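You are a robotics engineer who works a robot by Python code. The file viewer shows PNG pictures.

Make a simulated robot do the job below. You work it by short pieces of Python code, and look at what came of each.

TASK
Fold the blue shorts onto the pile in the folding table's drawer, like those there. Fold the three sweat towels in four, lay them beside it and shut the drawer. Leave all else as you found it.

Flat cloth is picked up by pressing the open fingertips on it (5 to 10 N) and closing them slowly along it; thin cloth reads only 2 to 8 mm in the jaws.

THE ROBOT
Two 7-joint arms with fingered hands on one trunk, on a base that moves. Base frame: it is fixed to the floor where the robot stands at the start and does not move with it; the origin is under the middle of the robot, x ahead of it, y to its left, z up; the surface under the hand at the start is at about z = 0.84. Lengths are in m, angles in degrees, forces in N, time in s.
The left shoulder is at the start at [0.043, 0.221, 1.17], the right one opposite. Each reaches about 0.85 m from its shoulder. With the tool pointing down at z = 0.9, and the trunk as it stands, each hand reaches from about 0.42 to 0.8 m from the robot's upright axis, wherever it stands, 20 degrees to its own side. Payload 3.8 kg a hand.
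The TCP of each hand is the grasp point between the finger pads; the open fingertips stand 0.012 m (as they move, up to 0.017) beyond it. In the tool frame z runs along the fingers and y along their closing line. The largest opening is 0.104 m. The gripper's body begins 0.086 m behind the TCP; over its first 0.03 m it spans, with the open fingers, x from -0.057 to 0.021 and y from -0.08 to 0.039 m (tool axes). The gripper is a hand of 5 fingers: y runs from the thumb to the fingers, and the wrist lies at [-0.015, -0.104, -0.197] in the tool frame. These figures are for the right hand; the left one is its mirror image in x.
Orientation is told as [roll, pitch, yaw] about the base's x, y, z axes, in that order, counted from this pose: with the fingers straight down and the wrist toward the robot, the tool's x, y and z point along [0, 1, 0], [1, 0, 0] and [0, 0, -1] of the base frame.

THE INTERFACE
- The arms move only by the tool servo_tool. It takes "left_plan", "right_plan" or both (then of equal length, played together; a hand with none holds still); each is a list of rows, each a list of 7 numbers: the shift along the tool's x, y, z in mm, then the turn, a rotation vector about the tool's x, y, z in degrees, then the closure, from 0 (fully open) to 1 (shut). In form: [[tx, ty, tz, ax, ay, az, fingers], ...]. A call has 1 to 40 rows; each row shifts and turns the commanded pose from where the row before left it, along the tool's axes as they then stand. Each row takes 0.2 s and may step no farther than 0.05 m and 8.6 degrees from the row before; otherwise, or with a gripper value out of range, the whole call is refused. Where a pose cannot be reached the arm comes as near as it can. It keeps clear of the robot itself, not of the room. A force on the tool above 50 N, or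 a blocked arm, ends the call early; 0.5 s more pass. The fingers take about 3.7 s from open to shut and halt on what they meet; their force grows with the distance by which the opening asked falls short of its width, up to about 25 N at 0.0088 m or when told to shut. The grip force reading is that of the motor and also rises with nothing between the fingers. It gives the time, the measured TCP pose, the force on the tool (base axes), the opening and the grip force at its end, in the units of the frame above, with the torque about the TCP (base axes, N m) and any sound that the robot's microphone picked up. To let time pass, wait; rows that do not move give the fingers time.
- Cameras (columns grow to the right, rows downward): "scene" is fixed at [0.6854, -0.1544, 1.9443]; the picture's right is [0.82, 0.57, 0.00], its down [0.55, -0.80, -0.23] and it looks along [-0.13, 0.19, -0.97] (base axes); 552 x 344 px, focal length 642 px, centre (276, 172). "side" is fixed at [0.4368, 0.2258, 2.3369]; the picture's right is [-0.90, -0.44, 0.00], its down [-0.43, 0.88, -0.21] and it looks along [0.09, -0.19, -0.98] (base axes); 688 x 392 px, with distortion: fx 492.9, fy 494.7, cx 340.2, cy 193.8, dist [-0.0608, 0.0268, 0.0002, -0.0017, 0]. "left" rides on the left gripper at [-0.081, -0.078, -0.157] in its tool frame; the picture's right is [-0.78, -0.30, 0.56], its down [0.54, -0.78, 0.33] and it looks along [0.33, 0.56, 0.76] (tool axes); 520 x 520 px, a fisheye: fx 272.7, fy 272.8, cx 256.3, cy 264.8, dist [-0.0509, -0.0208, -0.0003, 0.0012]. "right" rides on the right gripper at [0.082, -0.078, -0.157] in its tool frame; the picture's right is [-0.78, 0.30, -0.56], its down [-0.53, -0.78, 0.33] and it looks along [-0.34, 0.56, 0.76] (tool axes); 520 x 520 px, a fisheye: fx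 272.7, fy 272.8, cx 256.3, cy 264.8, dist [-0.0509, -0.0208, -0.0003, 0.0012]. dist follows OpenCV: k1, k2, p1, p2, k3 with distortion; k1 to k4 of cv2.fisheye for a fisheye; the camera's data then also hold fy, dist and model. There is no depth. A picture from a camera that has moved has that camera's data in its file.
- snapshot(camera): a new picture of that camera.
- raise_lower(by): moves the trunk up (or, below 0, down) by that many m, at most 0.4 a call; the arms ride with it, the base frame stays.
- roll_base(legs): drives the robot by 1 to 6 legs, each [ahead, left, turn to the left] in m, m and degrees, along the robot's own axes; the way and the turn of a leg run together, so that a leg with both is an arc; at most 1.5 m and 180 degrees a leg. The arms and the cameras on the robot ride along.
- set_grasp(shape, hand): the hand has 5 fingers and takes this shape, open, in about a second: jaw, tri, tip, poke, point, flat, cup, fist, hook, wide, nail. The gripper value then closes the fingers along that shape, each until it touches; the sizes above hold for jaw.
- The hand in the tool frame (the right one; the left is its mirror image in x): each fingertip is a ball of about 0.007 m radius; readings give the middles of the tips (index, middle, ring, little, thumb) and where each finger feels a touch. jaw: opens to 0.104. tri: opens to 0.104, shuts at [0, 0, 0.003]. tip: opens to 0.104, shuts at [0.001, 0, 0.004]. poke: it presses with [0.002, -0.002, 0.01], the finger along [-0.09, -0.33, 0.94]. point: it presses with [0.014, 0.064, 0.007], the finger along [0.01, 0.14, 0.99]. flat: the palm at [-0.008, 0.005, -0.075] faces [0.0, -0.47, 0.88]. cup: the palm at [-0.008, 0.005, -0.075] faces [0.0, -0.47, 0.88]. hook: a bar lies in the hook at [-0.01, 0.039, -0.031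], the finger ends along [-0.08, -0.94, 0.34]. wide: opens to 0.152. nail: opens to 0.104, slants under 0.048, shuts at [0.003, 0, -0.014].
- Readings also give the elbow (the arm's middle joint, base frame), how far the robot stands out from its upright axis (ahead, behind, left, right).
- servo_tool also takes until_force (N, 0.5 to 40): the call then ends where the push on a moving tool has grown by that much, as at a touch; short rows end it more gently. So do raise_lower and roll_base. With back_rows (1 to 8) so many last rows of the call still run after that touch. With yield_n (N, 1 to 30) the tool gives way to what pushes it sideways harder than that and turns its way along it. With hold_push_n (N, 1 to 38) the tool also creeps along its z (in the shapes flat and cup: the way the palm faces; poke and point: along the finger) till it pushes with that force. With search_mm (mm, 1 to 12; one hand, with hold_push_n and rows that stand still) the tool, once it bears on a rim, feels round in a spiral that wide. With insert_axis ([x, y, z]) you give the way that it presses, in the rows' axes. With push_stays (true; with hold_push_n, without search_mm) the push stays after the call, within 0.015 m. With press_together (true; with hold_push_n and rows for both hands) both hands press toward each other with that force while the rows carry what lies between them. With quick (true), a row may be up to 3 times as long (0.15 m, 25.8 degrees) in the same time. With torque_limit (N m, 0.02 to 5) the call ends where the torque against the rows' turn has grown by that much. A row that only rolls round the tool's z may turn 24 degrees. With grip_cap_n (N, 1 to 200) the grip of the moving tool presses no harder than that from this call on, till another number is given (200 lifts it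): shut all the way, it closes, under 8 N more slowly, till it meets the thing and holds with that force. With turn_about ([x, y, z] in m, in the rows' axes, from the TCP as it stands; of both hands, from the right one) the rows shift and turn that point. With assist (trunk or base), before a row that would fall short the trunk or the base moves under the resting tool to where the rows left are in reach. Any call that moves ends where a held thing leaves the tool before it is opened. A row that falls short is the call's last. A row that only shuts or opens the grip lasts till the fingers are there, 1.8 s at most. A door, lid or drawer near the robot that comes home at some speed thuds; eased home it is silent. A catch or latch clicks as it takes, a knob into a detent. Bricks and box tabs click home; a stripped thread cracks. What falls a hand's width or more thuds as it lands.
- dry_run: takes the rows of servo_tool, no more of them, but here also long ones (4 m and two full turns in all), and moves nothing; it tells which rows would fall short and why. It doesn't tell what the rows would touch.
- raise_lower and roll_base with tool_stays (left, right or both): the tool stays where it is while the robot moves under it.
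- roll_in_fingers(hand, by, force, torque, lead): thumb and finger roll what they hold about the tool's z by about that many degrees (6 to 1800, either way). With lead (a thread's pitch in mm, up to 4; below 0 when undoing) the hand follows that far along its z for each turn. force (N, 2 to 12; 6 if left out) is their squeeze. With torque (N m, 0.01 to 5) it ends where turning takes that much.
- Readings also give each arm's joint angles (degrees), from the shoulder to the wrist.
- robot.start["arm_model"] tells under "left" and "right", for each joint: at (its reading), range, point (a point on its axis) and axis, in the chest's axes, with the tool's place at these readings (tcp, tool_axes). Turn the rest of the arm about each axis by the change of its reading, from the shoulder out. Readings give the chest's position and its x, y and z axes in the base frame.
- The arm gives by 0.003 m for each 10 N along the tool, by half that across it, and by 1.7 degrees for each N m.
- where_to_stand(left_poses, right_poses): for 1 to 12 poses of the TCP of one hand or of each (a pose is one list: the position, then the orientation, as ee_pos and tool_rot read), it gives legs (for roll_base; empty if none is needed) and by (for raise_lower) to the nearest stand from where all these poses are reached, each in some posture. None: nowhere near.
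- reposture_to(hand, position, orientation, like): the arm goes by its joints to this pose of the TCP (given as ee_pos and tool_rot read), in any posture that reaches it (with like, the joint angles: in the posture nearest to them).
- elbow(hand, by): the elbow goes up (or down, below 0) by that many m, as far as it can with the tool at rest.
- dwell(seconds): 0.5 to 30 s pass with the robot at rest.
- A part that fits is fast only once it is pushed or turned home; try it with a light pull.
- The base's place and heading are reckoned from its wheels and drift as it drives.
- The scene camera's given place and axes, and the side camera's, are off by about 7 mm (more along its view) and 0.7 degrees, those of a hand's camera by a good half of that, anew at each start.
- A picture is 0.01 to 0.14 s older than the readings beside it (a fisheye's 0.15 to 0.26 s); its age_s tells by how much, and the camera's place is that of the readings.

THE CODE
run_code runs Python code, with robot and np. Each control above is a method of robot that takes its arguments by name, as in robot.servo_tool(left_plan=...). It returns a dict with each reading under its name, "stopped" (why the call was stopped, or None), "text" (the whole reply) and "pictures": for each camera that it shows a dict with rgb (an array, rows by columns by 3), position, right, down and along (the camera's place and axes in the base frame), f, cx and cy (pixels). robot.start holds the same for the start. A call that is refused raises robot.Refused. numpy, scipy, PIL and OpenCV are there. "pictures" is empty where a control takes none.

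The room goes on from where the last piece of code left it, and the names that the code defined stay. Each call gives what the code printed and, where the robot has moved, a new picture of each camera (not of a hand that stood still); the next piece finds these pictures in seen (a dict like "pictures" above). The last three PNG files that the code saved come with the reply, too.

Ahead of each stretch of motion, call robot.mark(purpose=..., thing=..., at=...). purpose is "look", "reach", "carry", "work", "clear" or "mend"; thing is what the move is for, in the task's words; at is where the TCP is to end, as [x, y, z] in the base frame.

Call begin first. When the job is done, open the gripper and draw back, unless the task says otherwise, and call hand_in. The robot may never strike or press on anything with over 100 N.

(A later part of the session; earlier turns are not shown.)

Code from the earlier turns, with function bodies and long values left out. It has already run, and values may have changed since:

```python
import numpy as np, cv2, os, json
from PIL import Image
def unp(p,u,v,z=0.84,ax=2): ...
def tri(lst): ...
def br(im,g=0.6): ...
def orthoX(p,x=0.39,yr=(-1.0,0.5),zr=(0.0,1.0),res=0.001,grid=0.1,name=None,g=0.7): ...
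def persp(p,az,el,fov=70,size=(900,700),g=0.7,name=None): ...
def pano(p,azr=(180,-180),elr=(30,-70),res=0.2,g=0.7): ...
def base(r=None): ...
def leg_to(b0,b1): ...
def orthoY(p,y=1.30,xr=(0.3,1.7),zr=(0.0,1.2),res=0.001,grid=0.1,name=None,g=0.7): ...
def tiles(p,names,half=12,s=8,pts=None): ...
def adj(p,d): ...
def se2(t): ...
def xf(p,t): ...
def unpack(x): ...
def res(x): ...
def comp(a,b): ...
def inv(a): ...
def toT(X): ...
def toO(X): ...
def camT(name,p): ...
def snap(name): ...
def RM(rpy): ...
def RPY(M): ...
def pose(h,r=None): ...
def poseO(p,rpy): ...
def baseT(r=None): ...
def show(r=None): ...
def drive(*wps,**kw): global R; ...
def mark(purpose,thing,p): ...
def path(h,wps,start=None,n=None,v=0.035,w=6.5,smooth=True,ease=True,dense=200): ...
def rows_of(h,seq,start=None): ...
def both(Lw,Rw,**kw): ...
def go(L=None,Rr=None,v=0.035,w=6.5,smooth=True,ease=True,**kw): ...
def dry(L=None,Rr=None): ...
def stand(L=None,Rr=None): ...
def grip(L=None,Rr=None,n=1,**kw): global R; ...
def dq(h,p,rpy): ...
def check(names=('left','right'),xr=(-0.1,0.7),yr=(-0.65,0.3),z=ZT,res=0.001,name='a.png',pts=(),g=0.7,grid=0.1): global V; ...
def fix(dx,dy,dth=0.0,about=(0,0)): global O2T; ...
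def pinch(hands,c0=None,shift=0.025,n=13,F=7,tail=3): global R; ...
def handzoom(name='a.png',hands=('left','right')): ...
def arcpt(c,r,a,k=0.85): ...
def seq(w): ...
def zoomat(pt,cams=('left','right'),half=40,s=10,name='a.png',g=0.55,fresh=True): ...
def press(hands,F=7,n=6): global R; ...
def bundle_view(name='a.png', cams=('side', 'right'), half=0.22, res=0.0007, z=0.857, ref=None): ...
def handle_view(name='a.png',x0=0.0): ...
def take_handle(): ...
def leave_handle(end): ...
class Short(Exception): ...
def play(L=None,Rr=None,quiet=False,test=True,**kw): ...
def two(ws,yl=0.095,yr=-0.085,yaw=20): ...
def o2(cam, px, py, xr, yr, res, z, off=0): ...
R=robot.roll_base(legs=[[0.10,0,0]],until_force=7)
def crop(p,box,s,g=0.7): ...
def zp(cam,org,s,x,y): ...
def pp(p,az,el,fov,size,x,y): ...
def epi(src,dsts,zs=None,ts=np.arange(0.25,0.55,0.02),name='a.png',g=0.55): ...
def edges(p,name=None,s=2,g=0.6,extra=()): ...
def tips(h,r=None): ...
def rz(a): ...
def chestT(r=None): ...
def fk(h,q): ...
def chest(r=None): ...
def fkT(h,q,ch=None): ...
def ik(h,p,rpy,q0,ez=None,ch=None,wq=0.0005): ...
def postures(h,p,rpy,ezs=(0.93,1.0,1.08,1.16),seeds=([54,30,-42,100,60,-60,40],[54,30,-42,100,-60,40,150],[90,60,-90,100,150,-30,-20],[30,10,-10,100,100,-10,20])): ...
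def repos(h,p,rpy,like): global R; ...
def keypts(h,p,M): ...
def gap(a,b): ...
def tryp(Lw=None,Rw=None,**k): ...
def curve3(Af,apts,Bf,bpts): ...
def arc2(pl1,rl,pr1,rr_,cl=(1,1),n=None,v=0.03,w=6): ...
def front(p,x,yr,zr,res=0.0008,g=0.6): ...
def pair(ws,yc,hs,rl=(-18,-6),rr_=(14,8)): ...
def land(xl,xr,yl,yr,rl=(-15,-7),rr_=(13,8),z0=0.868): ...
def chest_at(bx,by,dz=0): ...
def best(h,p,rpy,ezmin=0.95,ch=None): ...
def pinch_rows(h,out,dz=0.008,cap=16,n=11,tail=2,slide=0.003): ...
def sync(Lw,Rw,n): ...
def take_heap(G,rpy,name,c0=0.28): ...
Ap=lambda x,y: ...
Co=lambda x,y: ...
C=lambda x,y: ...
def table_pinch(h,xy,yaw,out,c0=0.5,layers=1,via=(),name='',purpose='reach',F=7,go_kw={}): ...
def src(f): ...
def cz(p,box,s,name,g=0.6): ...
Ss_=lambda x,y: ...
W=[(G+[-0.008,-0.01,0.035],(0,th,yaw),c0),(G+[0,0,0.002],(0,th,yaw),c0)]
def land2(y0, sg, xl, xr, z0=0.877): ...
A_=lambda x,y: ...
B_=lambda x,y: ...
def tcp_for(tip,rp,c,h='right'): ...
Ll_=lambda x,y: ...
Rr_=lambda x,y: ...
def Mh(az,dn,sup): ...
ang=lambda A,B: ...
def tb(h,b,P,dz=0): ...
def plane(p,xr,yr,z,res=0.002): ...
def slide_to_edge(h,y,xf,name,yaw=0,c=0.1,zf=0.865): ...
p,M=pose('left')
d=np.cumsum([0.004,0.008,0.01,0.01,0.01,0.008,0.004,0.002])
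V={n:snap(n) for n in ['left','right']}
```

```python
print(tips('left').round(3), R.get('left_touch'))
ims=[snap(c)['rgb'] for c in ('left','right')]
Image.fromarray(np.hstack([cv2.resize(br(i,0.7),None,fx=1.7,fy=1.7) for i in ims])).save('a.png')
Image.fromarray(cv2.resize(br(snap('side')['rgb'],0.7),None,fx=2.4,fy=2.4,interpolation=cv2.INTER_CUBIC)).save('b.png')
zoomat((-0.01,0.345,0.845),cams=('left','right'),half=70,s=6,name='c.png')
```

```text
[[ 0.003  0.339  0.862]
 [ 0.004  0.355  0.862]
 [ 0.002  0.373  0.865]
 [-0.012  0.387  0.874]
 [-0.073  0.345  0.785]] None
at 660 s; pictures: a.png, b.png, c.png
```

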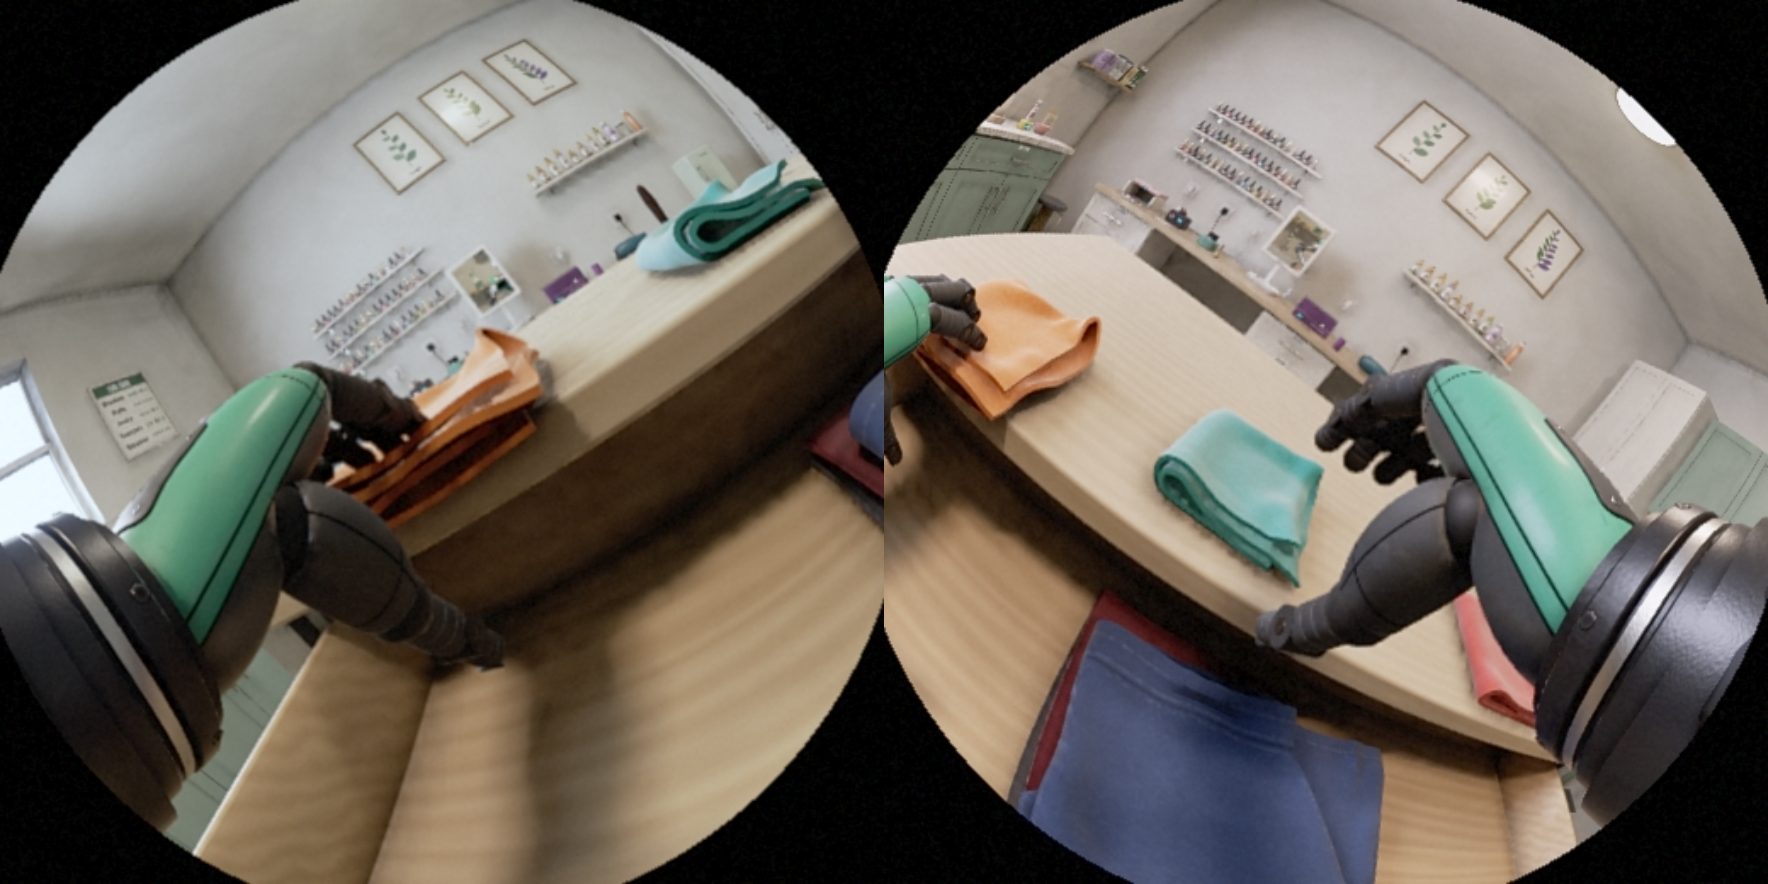

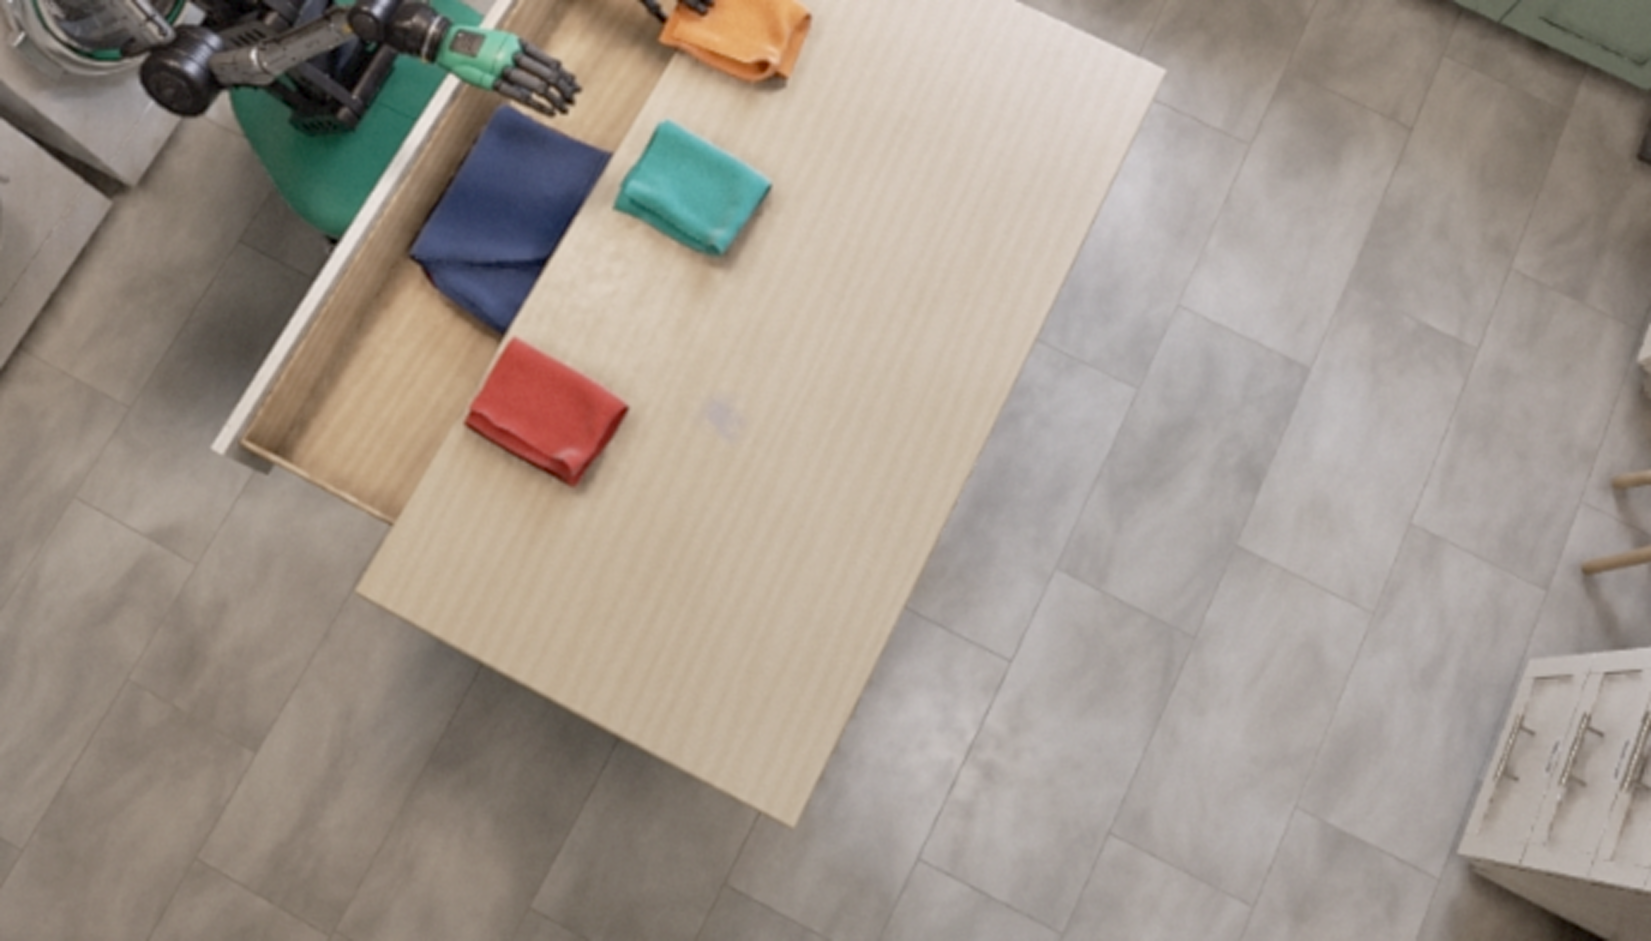

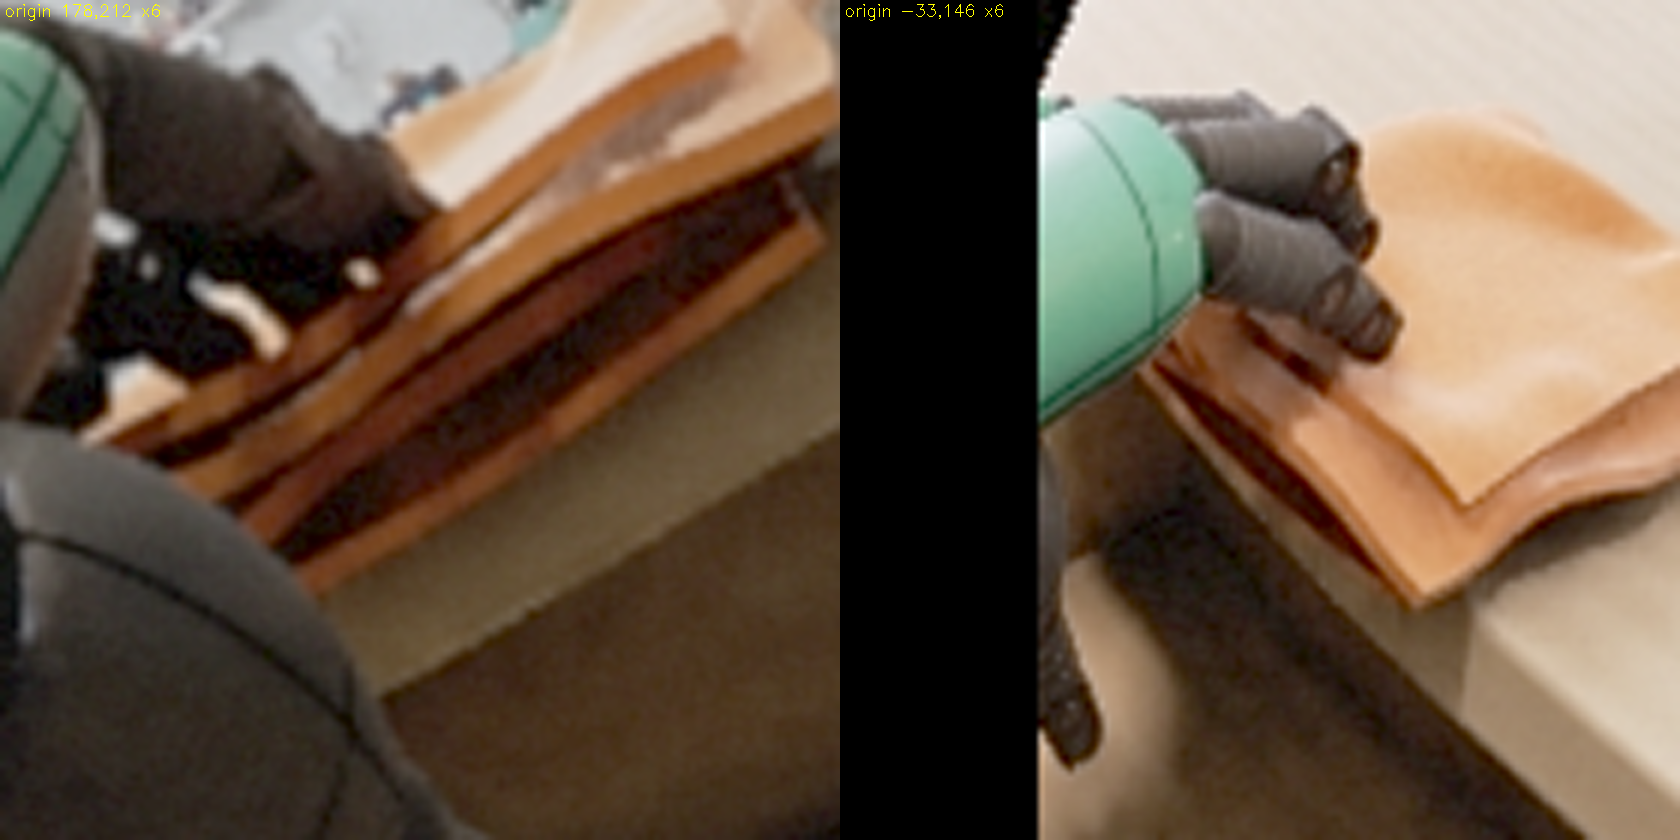

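```python
pl=snap('left')
for uv in [(313.8,250),(178+550/6,212+430/6),(178+310/6,212+580/6)]:
    print([np.round(unp(pl,uv,z),3) for z in (0.825,0.83,0.835)])
def close_rows(y,x0,z0,x1,z1,c0=0.1,c1=1.0,n=17,p0=-45,p1=-55,yaw=0):
    W=[]
    for i in range(1,n+1):
        s=i/n; c=c0+(c1-c0)*s; pit=p0+(p1-p0)*min(1,s/0.5)
        u=np.clip((s-0.45)/0.45,0,1)
        tip=(x0+(x1-x0)*u,y,z0+(z1-z0)*u)
        W.append((tcp_for(tip,(0,pit,yaw),min(c,0.9)),(0,pit,yaw),c))
    return W
W=close_rows(0.345,0.004,0.8615,-0.004,0.864)
for p,r,c in W:
    M=RM(r); th=p+M@[0,-0.008-(1-min(c,0.9))*0.052,0.003]; wr=p+M@[0.015,-0.104,-0.197]
    print(p.round(3),round(r[1],1),round(c,2),'thumb',th.round(3),'wrist',wr.round(3))
```

```text
Traceback (most recent call last):
  File "code239", line 3, in <module>
    print([np.round(unp(pl,uv,z),3) for z in (0.825,0.83,0.835)])
                    ~~~^^^^^^^^^
  File "code2", line 33, in unp
    d=ray(p,u,v); o=np.array(p['position']); return o+d*(z-o[ax])/d[ax]
  File "code2", line 20, in ray
    a=(u-p['cx'])/fx; b=(v-p['cy'])/fy
       ~^~~~~~~~
TypeError: unsupported operand type(s) for -: 'tuple' and 'float'
at 660 s; pictures: none, as the robot has not moved
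```

```python
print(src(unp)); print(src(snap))
pl=snap('left')
for uv in [(313.8,250),(178+550/6,212+430/6),(178+310/6,212+580/6)]:
    print([np.round(unp(pl,*uv,x,0),3) for x in (-0.03,-0.035,-0.04)])
def close_rows(y,x0,z0,x1,z1,c0=0.1,c1=1.0,n=17,p0=-45,p1=-55,yaw=0):
    W=[]
    for i in range(1,n+1):
        s=i/n; c=c0+(c1-c0)*s; pit=p0+(p1-p0)*min(1,s/0.5)
        u=np.clip((s-0.45)/0.45,0,1)
        tip=(x0+(x1-x0)*u,y,z0+(z1-z0)*u)
        W.append((tcp_for(tip,(0,pit,yaw),min(c,0.9)),(0,pit,yaw),c))
    return W
W=close_rows(0.345,0.004,0.8615,-0.004,0.864)
for p,r,c in W:
    M=RM(r); th=p+M@[0,-0.008-(1-min(c,0.9))*0.052,0.003]; wr=p+M@[0.015,-0.104,-0.197]
    print(p.round(3),round(r[1],1),round(c,2),'thumb',th.round(3),'wrist',wr.round(3))
```

```text
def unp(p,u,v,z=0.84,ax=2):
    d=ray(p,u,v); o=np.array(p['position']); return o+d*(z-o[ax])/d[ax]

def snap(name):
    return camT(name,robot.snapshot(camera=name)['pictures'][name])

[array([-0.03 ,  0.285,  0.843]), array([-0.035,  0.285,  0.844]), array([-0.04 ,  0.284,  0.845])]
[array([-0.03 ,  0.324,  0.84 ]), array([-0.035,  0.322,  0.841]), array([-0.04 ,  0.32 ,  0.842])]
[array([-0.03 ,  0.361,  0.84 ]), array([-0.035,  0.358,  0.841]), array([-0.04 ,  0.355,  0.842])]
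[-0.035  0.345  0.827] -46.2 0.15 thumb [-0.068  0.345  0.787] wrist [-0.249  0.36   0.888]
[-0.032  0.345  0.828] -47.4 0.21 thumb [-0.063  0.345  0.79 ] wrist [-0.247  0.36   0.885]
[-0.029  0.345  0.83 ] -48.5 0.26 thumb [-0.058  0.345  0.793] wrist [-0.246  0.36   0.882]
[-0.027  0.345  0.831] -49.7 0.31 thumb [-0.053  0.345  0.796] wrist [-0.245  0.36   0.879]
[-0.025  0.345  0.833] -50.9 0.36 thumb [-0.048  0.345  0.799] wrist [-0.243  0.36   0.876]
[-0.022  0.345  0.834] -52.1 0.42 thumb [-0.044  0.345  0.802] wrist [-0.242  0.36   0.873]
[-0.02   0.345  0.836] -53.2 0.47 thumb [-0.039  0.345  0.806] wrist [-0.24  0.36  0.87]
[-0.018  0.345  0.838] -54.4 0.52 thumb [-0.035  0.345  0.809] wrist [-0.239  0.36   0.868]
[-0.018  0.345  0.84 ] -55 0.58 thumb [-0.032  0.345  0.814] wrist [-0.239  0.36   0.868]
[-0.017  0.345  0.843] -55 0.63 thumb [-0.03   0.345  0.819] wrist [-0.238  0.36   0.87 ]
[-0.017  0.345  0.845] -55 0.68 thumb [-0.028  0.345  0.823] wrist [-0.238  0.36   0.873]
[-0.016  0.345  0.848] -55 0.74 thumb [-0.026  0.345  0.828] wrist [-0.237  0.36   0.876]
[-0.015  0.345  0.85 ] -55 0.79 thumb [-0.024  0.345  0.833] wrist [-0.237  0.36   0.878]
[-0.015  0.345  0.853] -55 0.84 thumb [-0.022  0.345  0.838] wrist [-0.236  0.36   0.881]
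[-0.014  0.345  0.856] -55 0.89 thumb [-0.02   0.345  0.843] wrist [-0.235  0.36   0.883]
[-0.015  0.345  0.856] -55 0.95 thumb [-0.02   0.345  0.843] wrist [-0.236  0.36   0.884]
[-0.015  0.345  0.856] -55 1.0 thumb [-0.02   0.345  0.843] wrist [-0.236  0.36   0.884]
at 660 s; pictures: none, as the robot has not moved
```

```python
mark('reach','orange sweat towel',W[-1][0])
play(seq(W)+seq(W[-1:])*2,None)
print(tips('left').round(3),R.get('left_touch'))
zoomat((-0.01,0.345,0.845),cams=('left','right'),half=70,s=6,name='c.png')
```

```text
L [-0.0144, 0.3457, 0.8571] [0.1, -55.2, -0.1] F [0.3, 0.0, 3.5] w 0.0061 g 25.1 q [67, 28, -92, 67, -45, -50, 125] el [-0.47, 0.54, 1.03]
R [-0.086, 0.0907, 0.9606] [-0.0, -35.1, 6.3] F [-1.2, -0.4, 0.9] w 0.0798 g 0.1 q [34, 16, -23, 102, 0, -52, 25] el [-0.55, -0.08, 0.93]
t 664.5 base [-0.745, 0.212, 0.05] chest [-0.743, 0.213, 1.172] trunk [-0.244, 0.212] STOP None
  >> left_mean force: [-0.63, 0.28, 3.02] | right_mean force: [1.38, 0.34, 0.82] | left joints allow a turn about the tool's z of: [90.0, -160.0]
[[-0.005  0.335  0.863]
 [-0.005  0.358  0.863]
 [-0.011  0.373  0.862]
 [-0.022  0.389  0.868]
 [-0.019  0.343  0.848]] None
at 664 s; pictures: scene, left, side, c.png
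```

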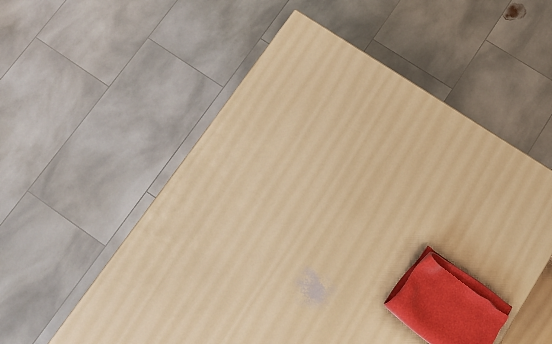

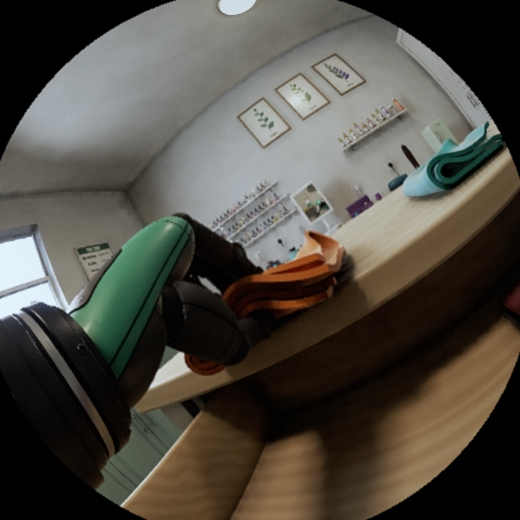

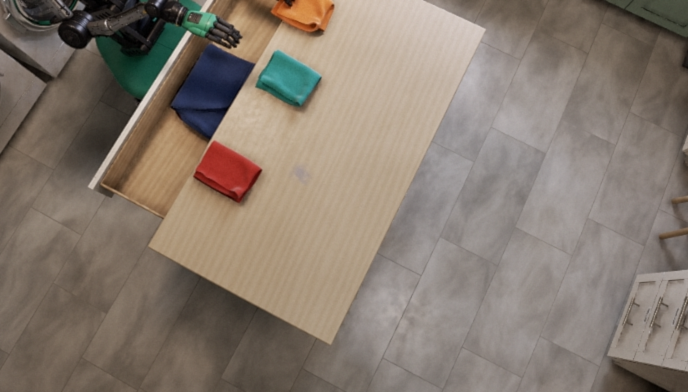

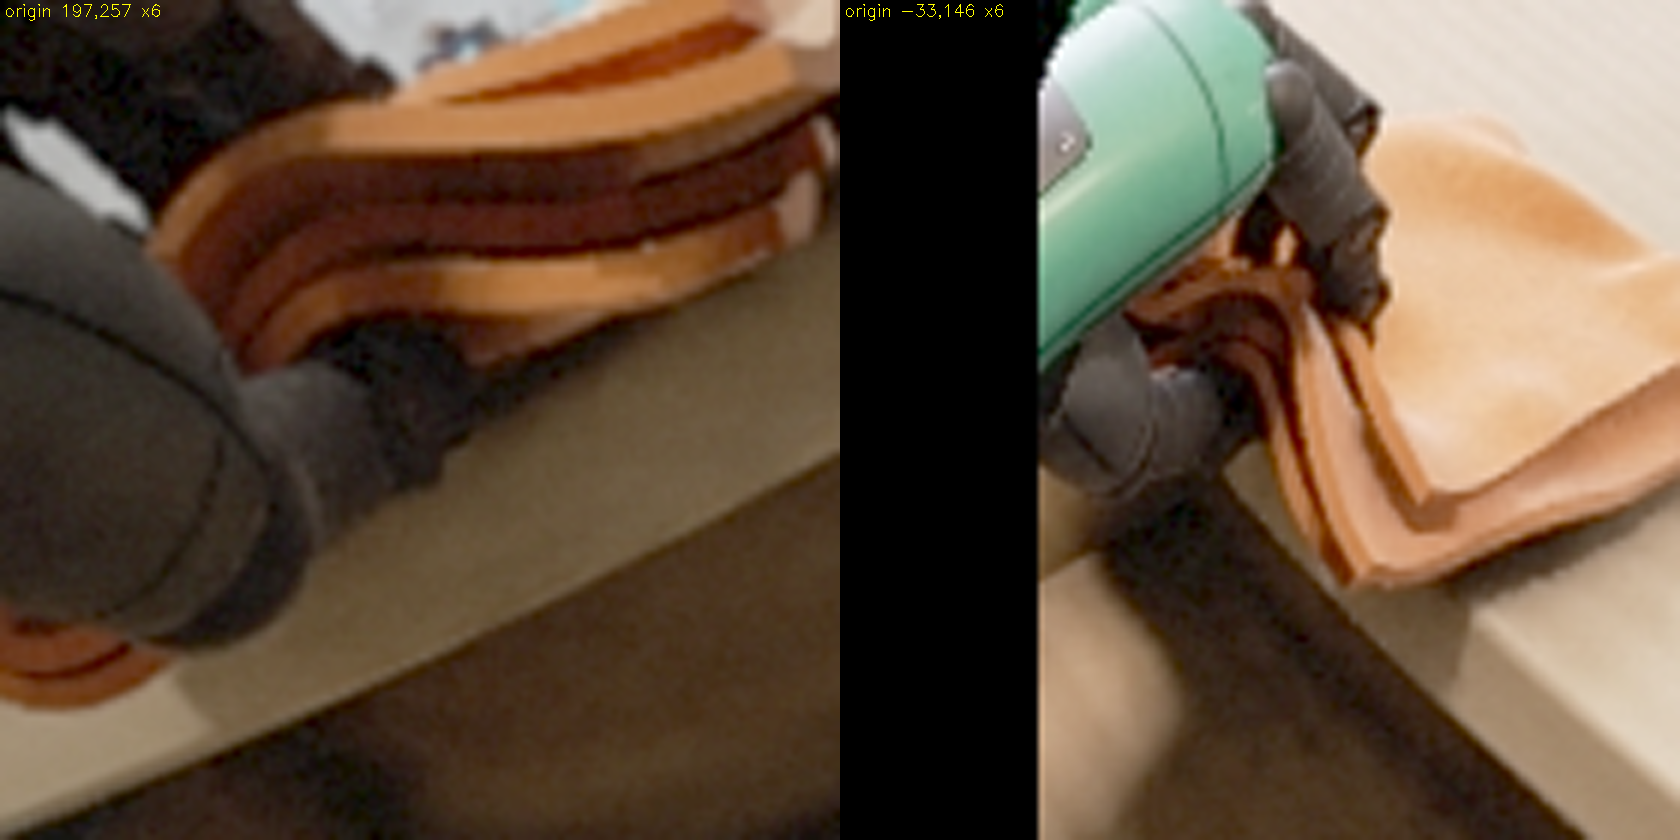

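```python
mark('carry','orange sweat towel',(-0.08,0.375,0.93))
go(L=[((-0.028,0.347,0.90),(0,-50,0),1),((-0.048,0.355,0.965),(0,-42,0),1),((-0.068,0.368,0.965),(0,-36,0),1),((-0.08,0.375,0.93),(0,-32,0),1)],v=0.018,w=3)
ims=[snap(c)['rgb'] for c in ('left','right')]
Image.fromarray(np.hstack([cv2.resize(br(i,0.7),None,fx=1.7,fy=1.7) for i in ims])).save('a.png')
```

```text
L [-0.0797, 0.3743, 0.9278] [0.2, -31.9, -0.2] F [0.1, -0.3, -0.4] w 0.0 g 25.0 q [82, 47, -92, 99, 6, -52, 88] el [-0.49, 0.63, 1.11]
R [-0.0856, 0.0907, 0.9604] [0.0, -35.0, 6.2] F [-1.6, -0.4, 0.6] w 0.0798 g 0.2 q [34, 16, -23, 102, 0, -52, 25] el [-0.55, -0.08, 0.93]
t 667.5 base [-0.745, 0.212, 0.05] chest [-0.742, 0.213, 1.172] trunk [-0.244, 0.212] STOP None
  >> left joints allow a turn about the tool's z of: [60.0, -150.0]
at 668 s; pictures: scene, left, side, a.png
```

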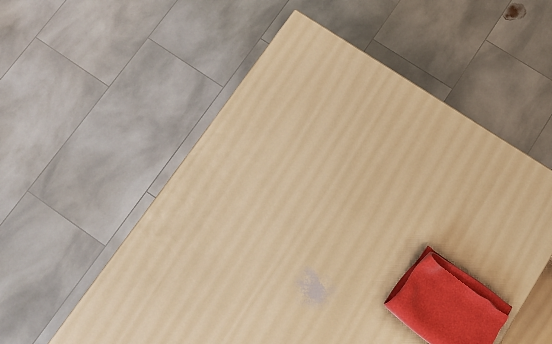

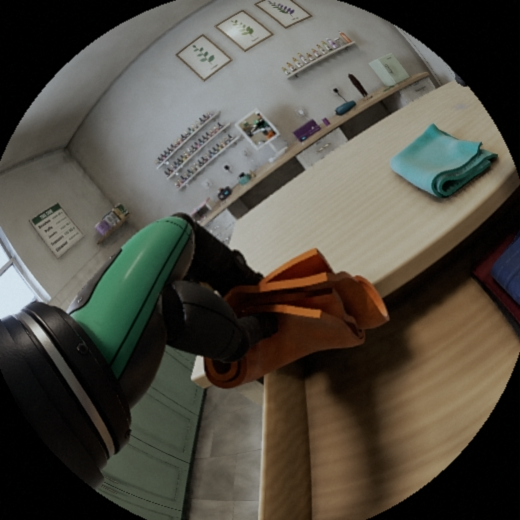

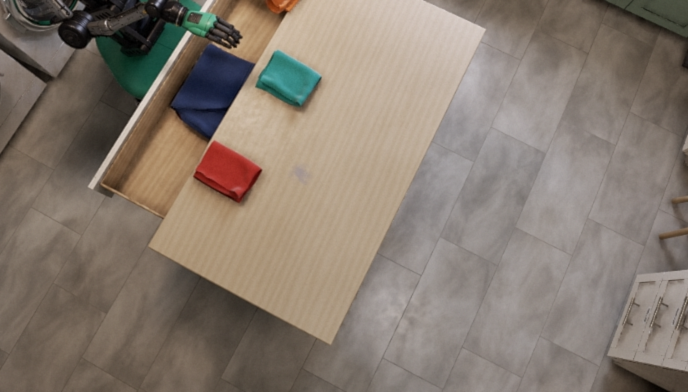

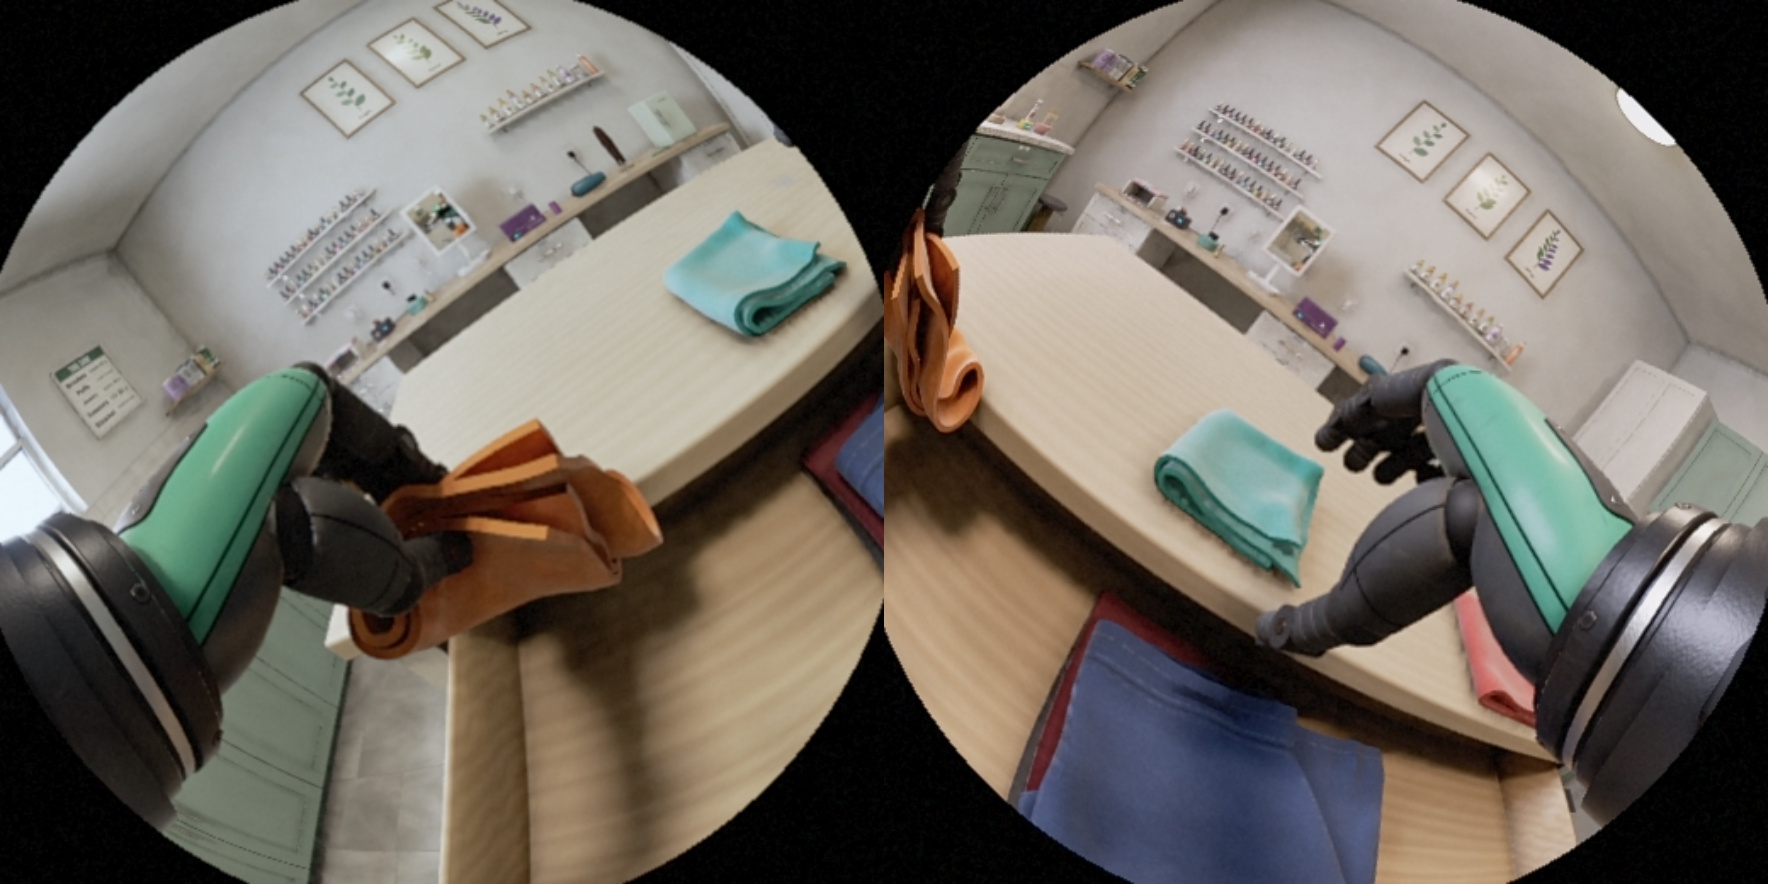

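```python
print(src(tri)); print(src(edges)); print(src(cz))
pl,pr,ps=snap('left'),snap('right'),snap('side')
a=cv2.resize(br(pl['rgb'][220:420,190:410],0.5),None,fx=4.2,fy=4.2,interpolation=cv2.INTER_CUBIC)
b=cv2.resize(br(pr['rgb'][90:290,0:120],0.7),None,fx=4.2,fy=4.2,interpolation=cv2.INTER_CUBIC)
Image.fromarray(np.hstack([a,b])).save('a.png')
Image.fromarray(cv2.resize(br(ps['rgb'][0:70,220:340],0.7),None,fx=10,fy=10,interpolation=cv2.INTER_CUBIC)).save('b.png')
```

```text
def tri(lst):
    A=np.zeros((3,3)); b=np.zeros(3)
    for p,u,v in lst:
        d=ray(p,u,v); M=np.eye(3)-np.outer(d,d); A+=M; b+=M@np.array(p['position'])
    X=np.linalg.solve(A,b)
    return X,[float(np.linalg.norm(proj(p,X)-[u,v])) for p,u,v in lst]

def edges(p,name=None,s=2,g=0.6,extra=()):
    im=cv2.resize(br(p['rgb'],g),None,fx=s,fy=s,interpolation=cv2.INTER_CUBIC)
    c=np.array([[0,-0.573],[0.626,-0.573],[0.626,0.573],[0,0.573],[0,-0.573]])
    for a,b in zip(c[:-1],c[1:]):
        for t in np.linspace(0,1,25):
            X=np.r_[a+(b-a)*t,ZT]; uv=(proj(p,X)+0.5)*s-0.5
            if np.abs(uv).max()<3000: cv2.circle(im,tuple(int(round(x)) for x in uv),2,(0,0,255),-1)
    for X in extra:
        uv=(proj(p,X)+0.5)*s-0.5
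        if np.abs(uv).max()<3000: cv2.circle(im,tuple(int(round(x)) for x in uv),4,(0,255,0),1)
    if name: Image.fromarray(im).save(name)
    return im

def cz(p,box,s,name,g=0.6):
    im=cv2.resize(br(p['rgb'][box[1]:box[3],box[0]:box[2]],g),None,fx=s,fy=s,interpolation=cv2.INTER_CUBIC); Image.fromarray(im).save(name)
at 668 s; pictures: a.png, b.png
```

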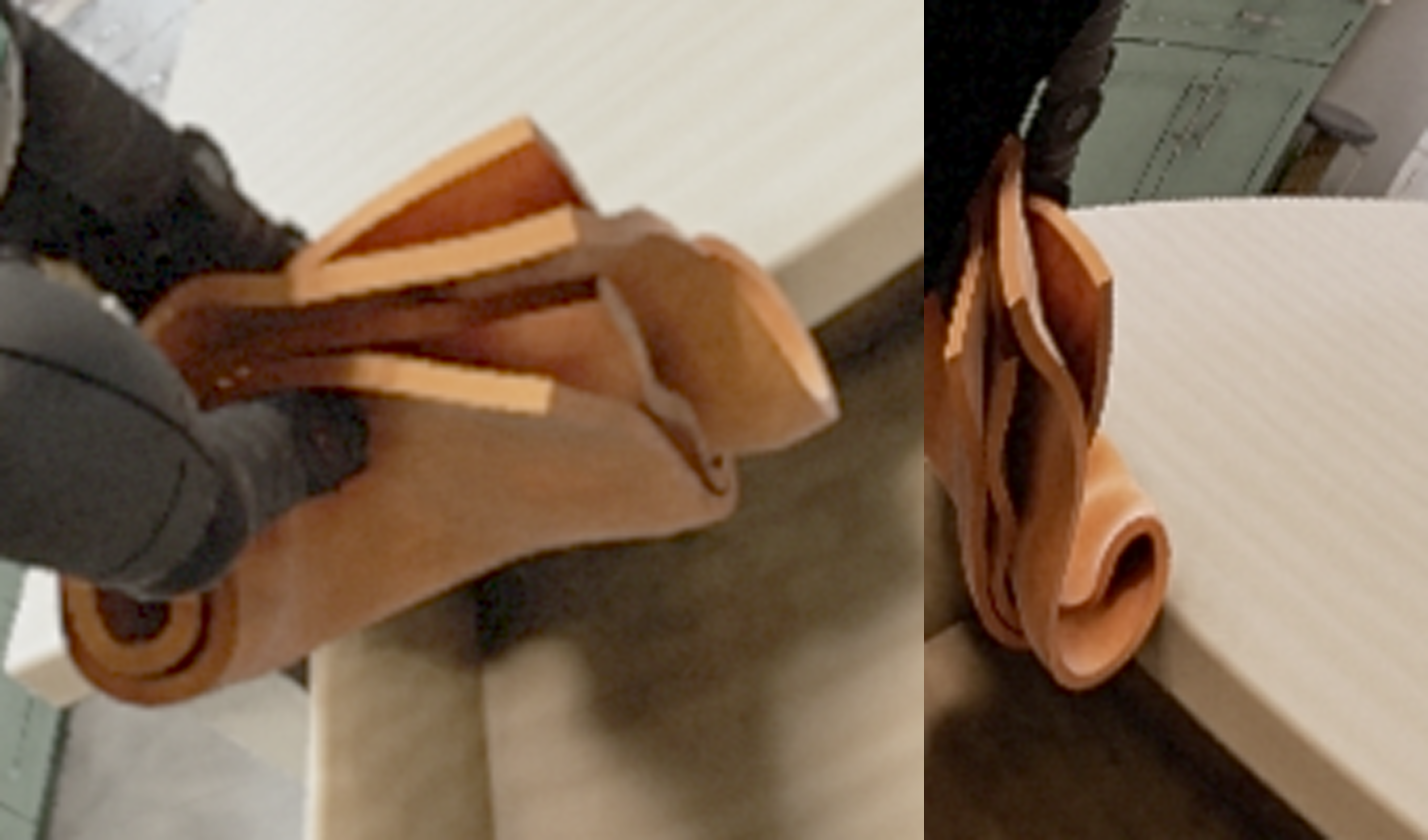

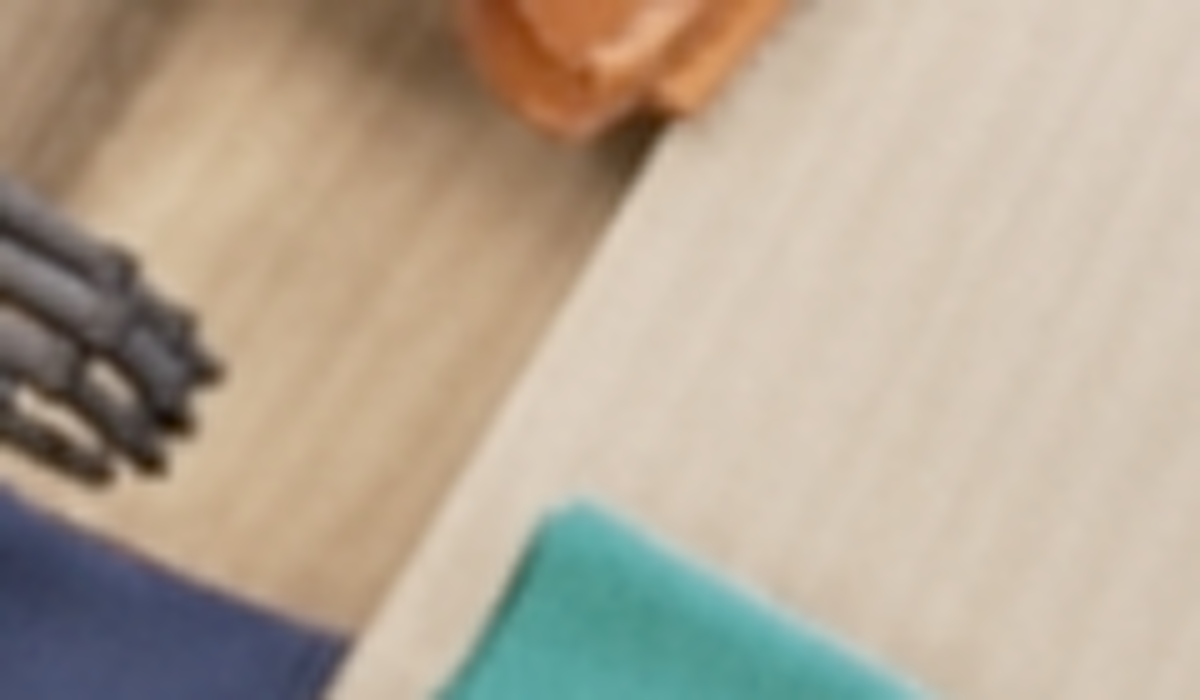

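```python
L_=lambda u,v:(pl,190+u/4.2,220+v/4.2); R_=lambda u,v:(pr,(u-924)/4.2,90+v/4.2)
for n,a,b in [('curl bottom',(835,410),(1080,688)),('curl top',(705,238),(1150,512)),('top corner',(530,130),(1108,272)),('2nd corner',(575,225),(1020,298)),('bottom corner',(550,395),(955,355)),('inner loop',(725,500),(1010,645))]:
    X,e=tri([L_(*a),R_(*b)]); print(n,X.round(3),np.round(e,1))
print(unp(pl,*L_(62,620)[1:],0.92).round(3),unp(pl,*L_(150,703)[1:],0.92).round(3), pl['position'])
# drawer left wall
for uv in [(447/1.7,700/1.7),(447/1.7,860/1.7)]: print('wall top',unp(pl,*uv,0.79).round(3))
for uv in [(522/1.7,700/1.7),(530/1.7,860/1.7)]: print('wall foot',unp(pl,*uv,0.70).round(3))
```

```text
curl bottom [-0.055  0.296  0.838] [3.2 2.6]
curl top [-0.035  0.302  0.883] [3.7 3. ]
top corner [-0.079  0.313  0.949] [6.4 4.7]
2nd corner [-0.108  0.311  0.949] [6.2 4.2]
bottom corner [-0.112  0.327  0.931] [5.3 3.5]
inner loop [-0.057  0.327  0.832] [1.9 1.5]
[-0.096  0.432  0.92 ] [-0.126  0.404  0.92 ] [-0.22901179  0.29203974  1.02092076]
wall top [-0.06   0.476  0.79 ]
wall top [-0.192  0.472  0.79 ]
wall foot [-0.026  0.464  0.7  ]
wall foot [-0.188  0.465  0.7  ]
at 668 s; pictures: none, as the robot has not moved
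```

```python
mark('carry','orange sweat towel',(-0.115,0.387,0.92))
go(L=[((-0.10,0.381,0.935),(0,-30,0),1),((-0.118,0.387,0.925),(0,-27,0),1)],v=0.014,w=3)
def two(name='a.png'):
    global pl,pr,ps
    pl,pr,ps=snap('left'),snap('right'),snap('side')
    Image.fromarray(np.hstack([cv2.resize(br(i['rgb'],0.65),None,fx=1.7,fy=1.7,interpolation=cv2.INTER_CUBIC) for i in (pl,pr)])).save(name)
two()
```

```text
L [-0.1186, 0.387, 0.9254] [0.0, -26.8, -0.1] F [0.0, -0.1, -0.4] w 0.0 g 24.7 q [83, 53, -92, 107, 13, -54, 84] el [-0.51, 0.65, 1.12]
R [-0.0857, 0.0907, 0.9605] [0.0, -35.0, 6.3] F [-1.6, -0.7, 0.8] w 0.0798 g 0.0 q [34, 16, -23, 102, 0, -52, 25] el [-0.55, -0.08, 0.93]
t 669.3 base [-0.745, 0.212, 0.05] chest [-0.742, 0.213, 1.172] trunk [-0.244, 0.212] STOP None
  >> left joints allow a turn about the tool's z of: [50.0, -130.0]
at 670 s; pictures: scene, left, side, a.png
```

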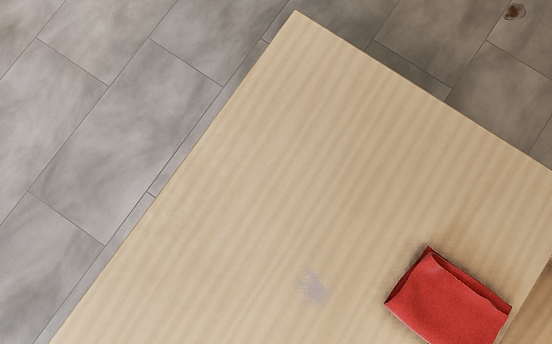

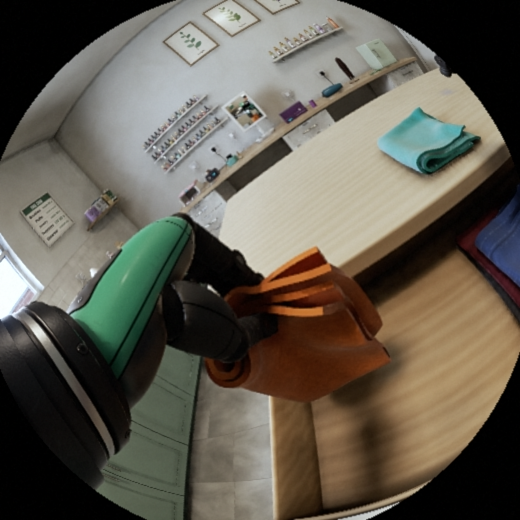

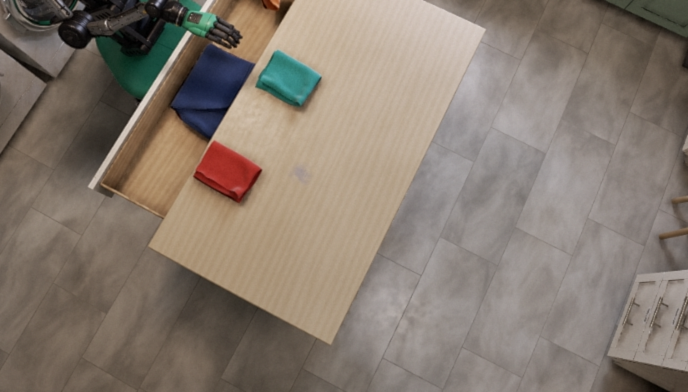

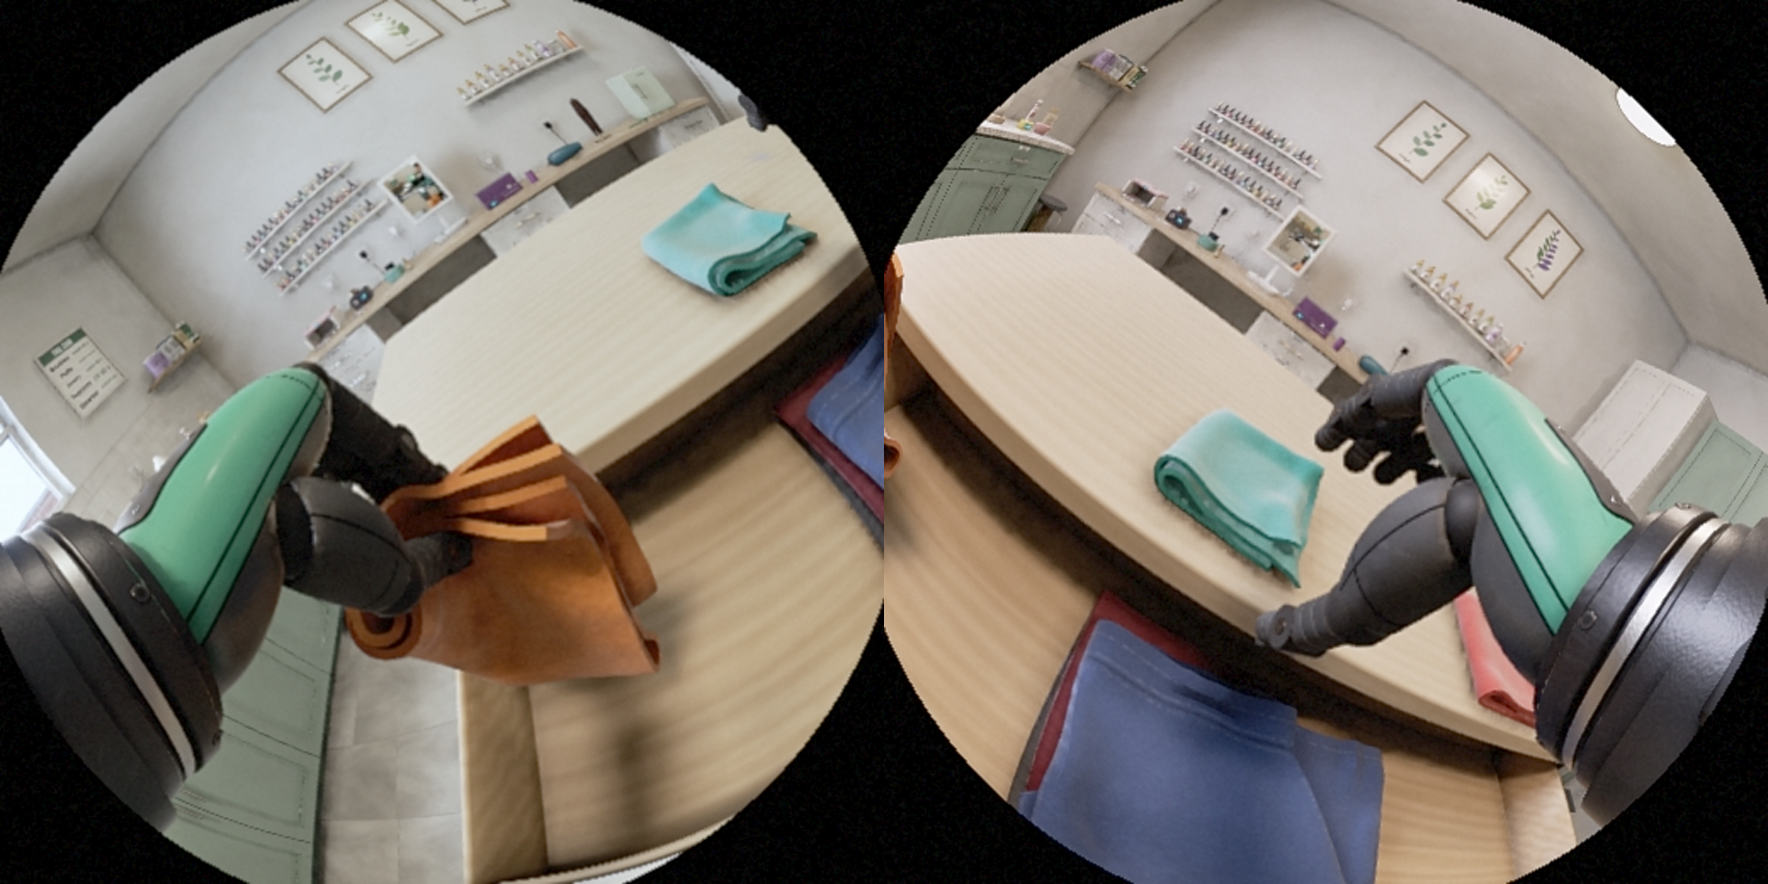

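```python
y=0.385
mark('carry','orange sweat towel',(-0.168,y,0.735))
go(L=[((-0.075,y,0.905),(0,-27,0),1),((-0.047,y,0.878),(0,-27,0),1),((-0.05,y,0.86),(0,-27,0),1),((-0.068,y,0.842),(0,-26,0),1),((-0.098,y,0.815),(0,-22,0),1)],v=0.013,w=3)
two()
```

```text
L [-0.0978, 0.3853, 0.8151] [-0.3, -22.0, 0.0] F [0.3, -0.3, -0.4] w 0.0 g 25.2 q [75, 44, -95, 90, 8, -45, 88] el [-0.49, 0.61, 1.08]
R [-0.0857, 0.0907, 0.9604] [0.0, -35.0, 6.3] F [-1.4, -0.3, 0.9] w 0.0798 g 0.0 q [34, 16, -23, 102, 0, -52, 25] el [-0.55, -0.08, 0.93]
t 673.5 base [-0.745, 0.212, 0.05] chest [-0.742, 0.213, 1.172] trunk [-0.244, 0.212] STOP None
  >> left joints allow a turn about the tool's z of: [130.0, -130.0]
at 674 s; pictures: scene, left, side, a.png
```

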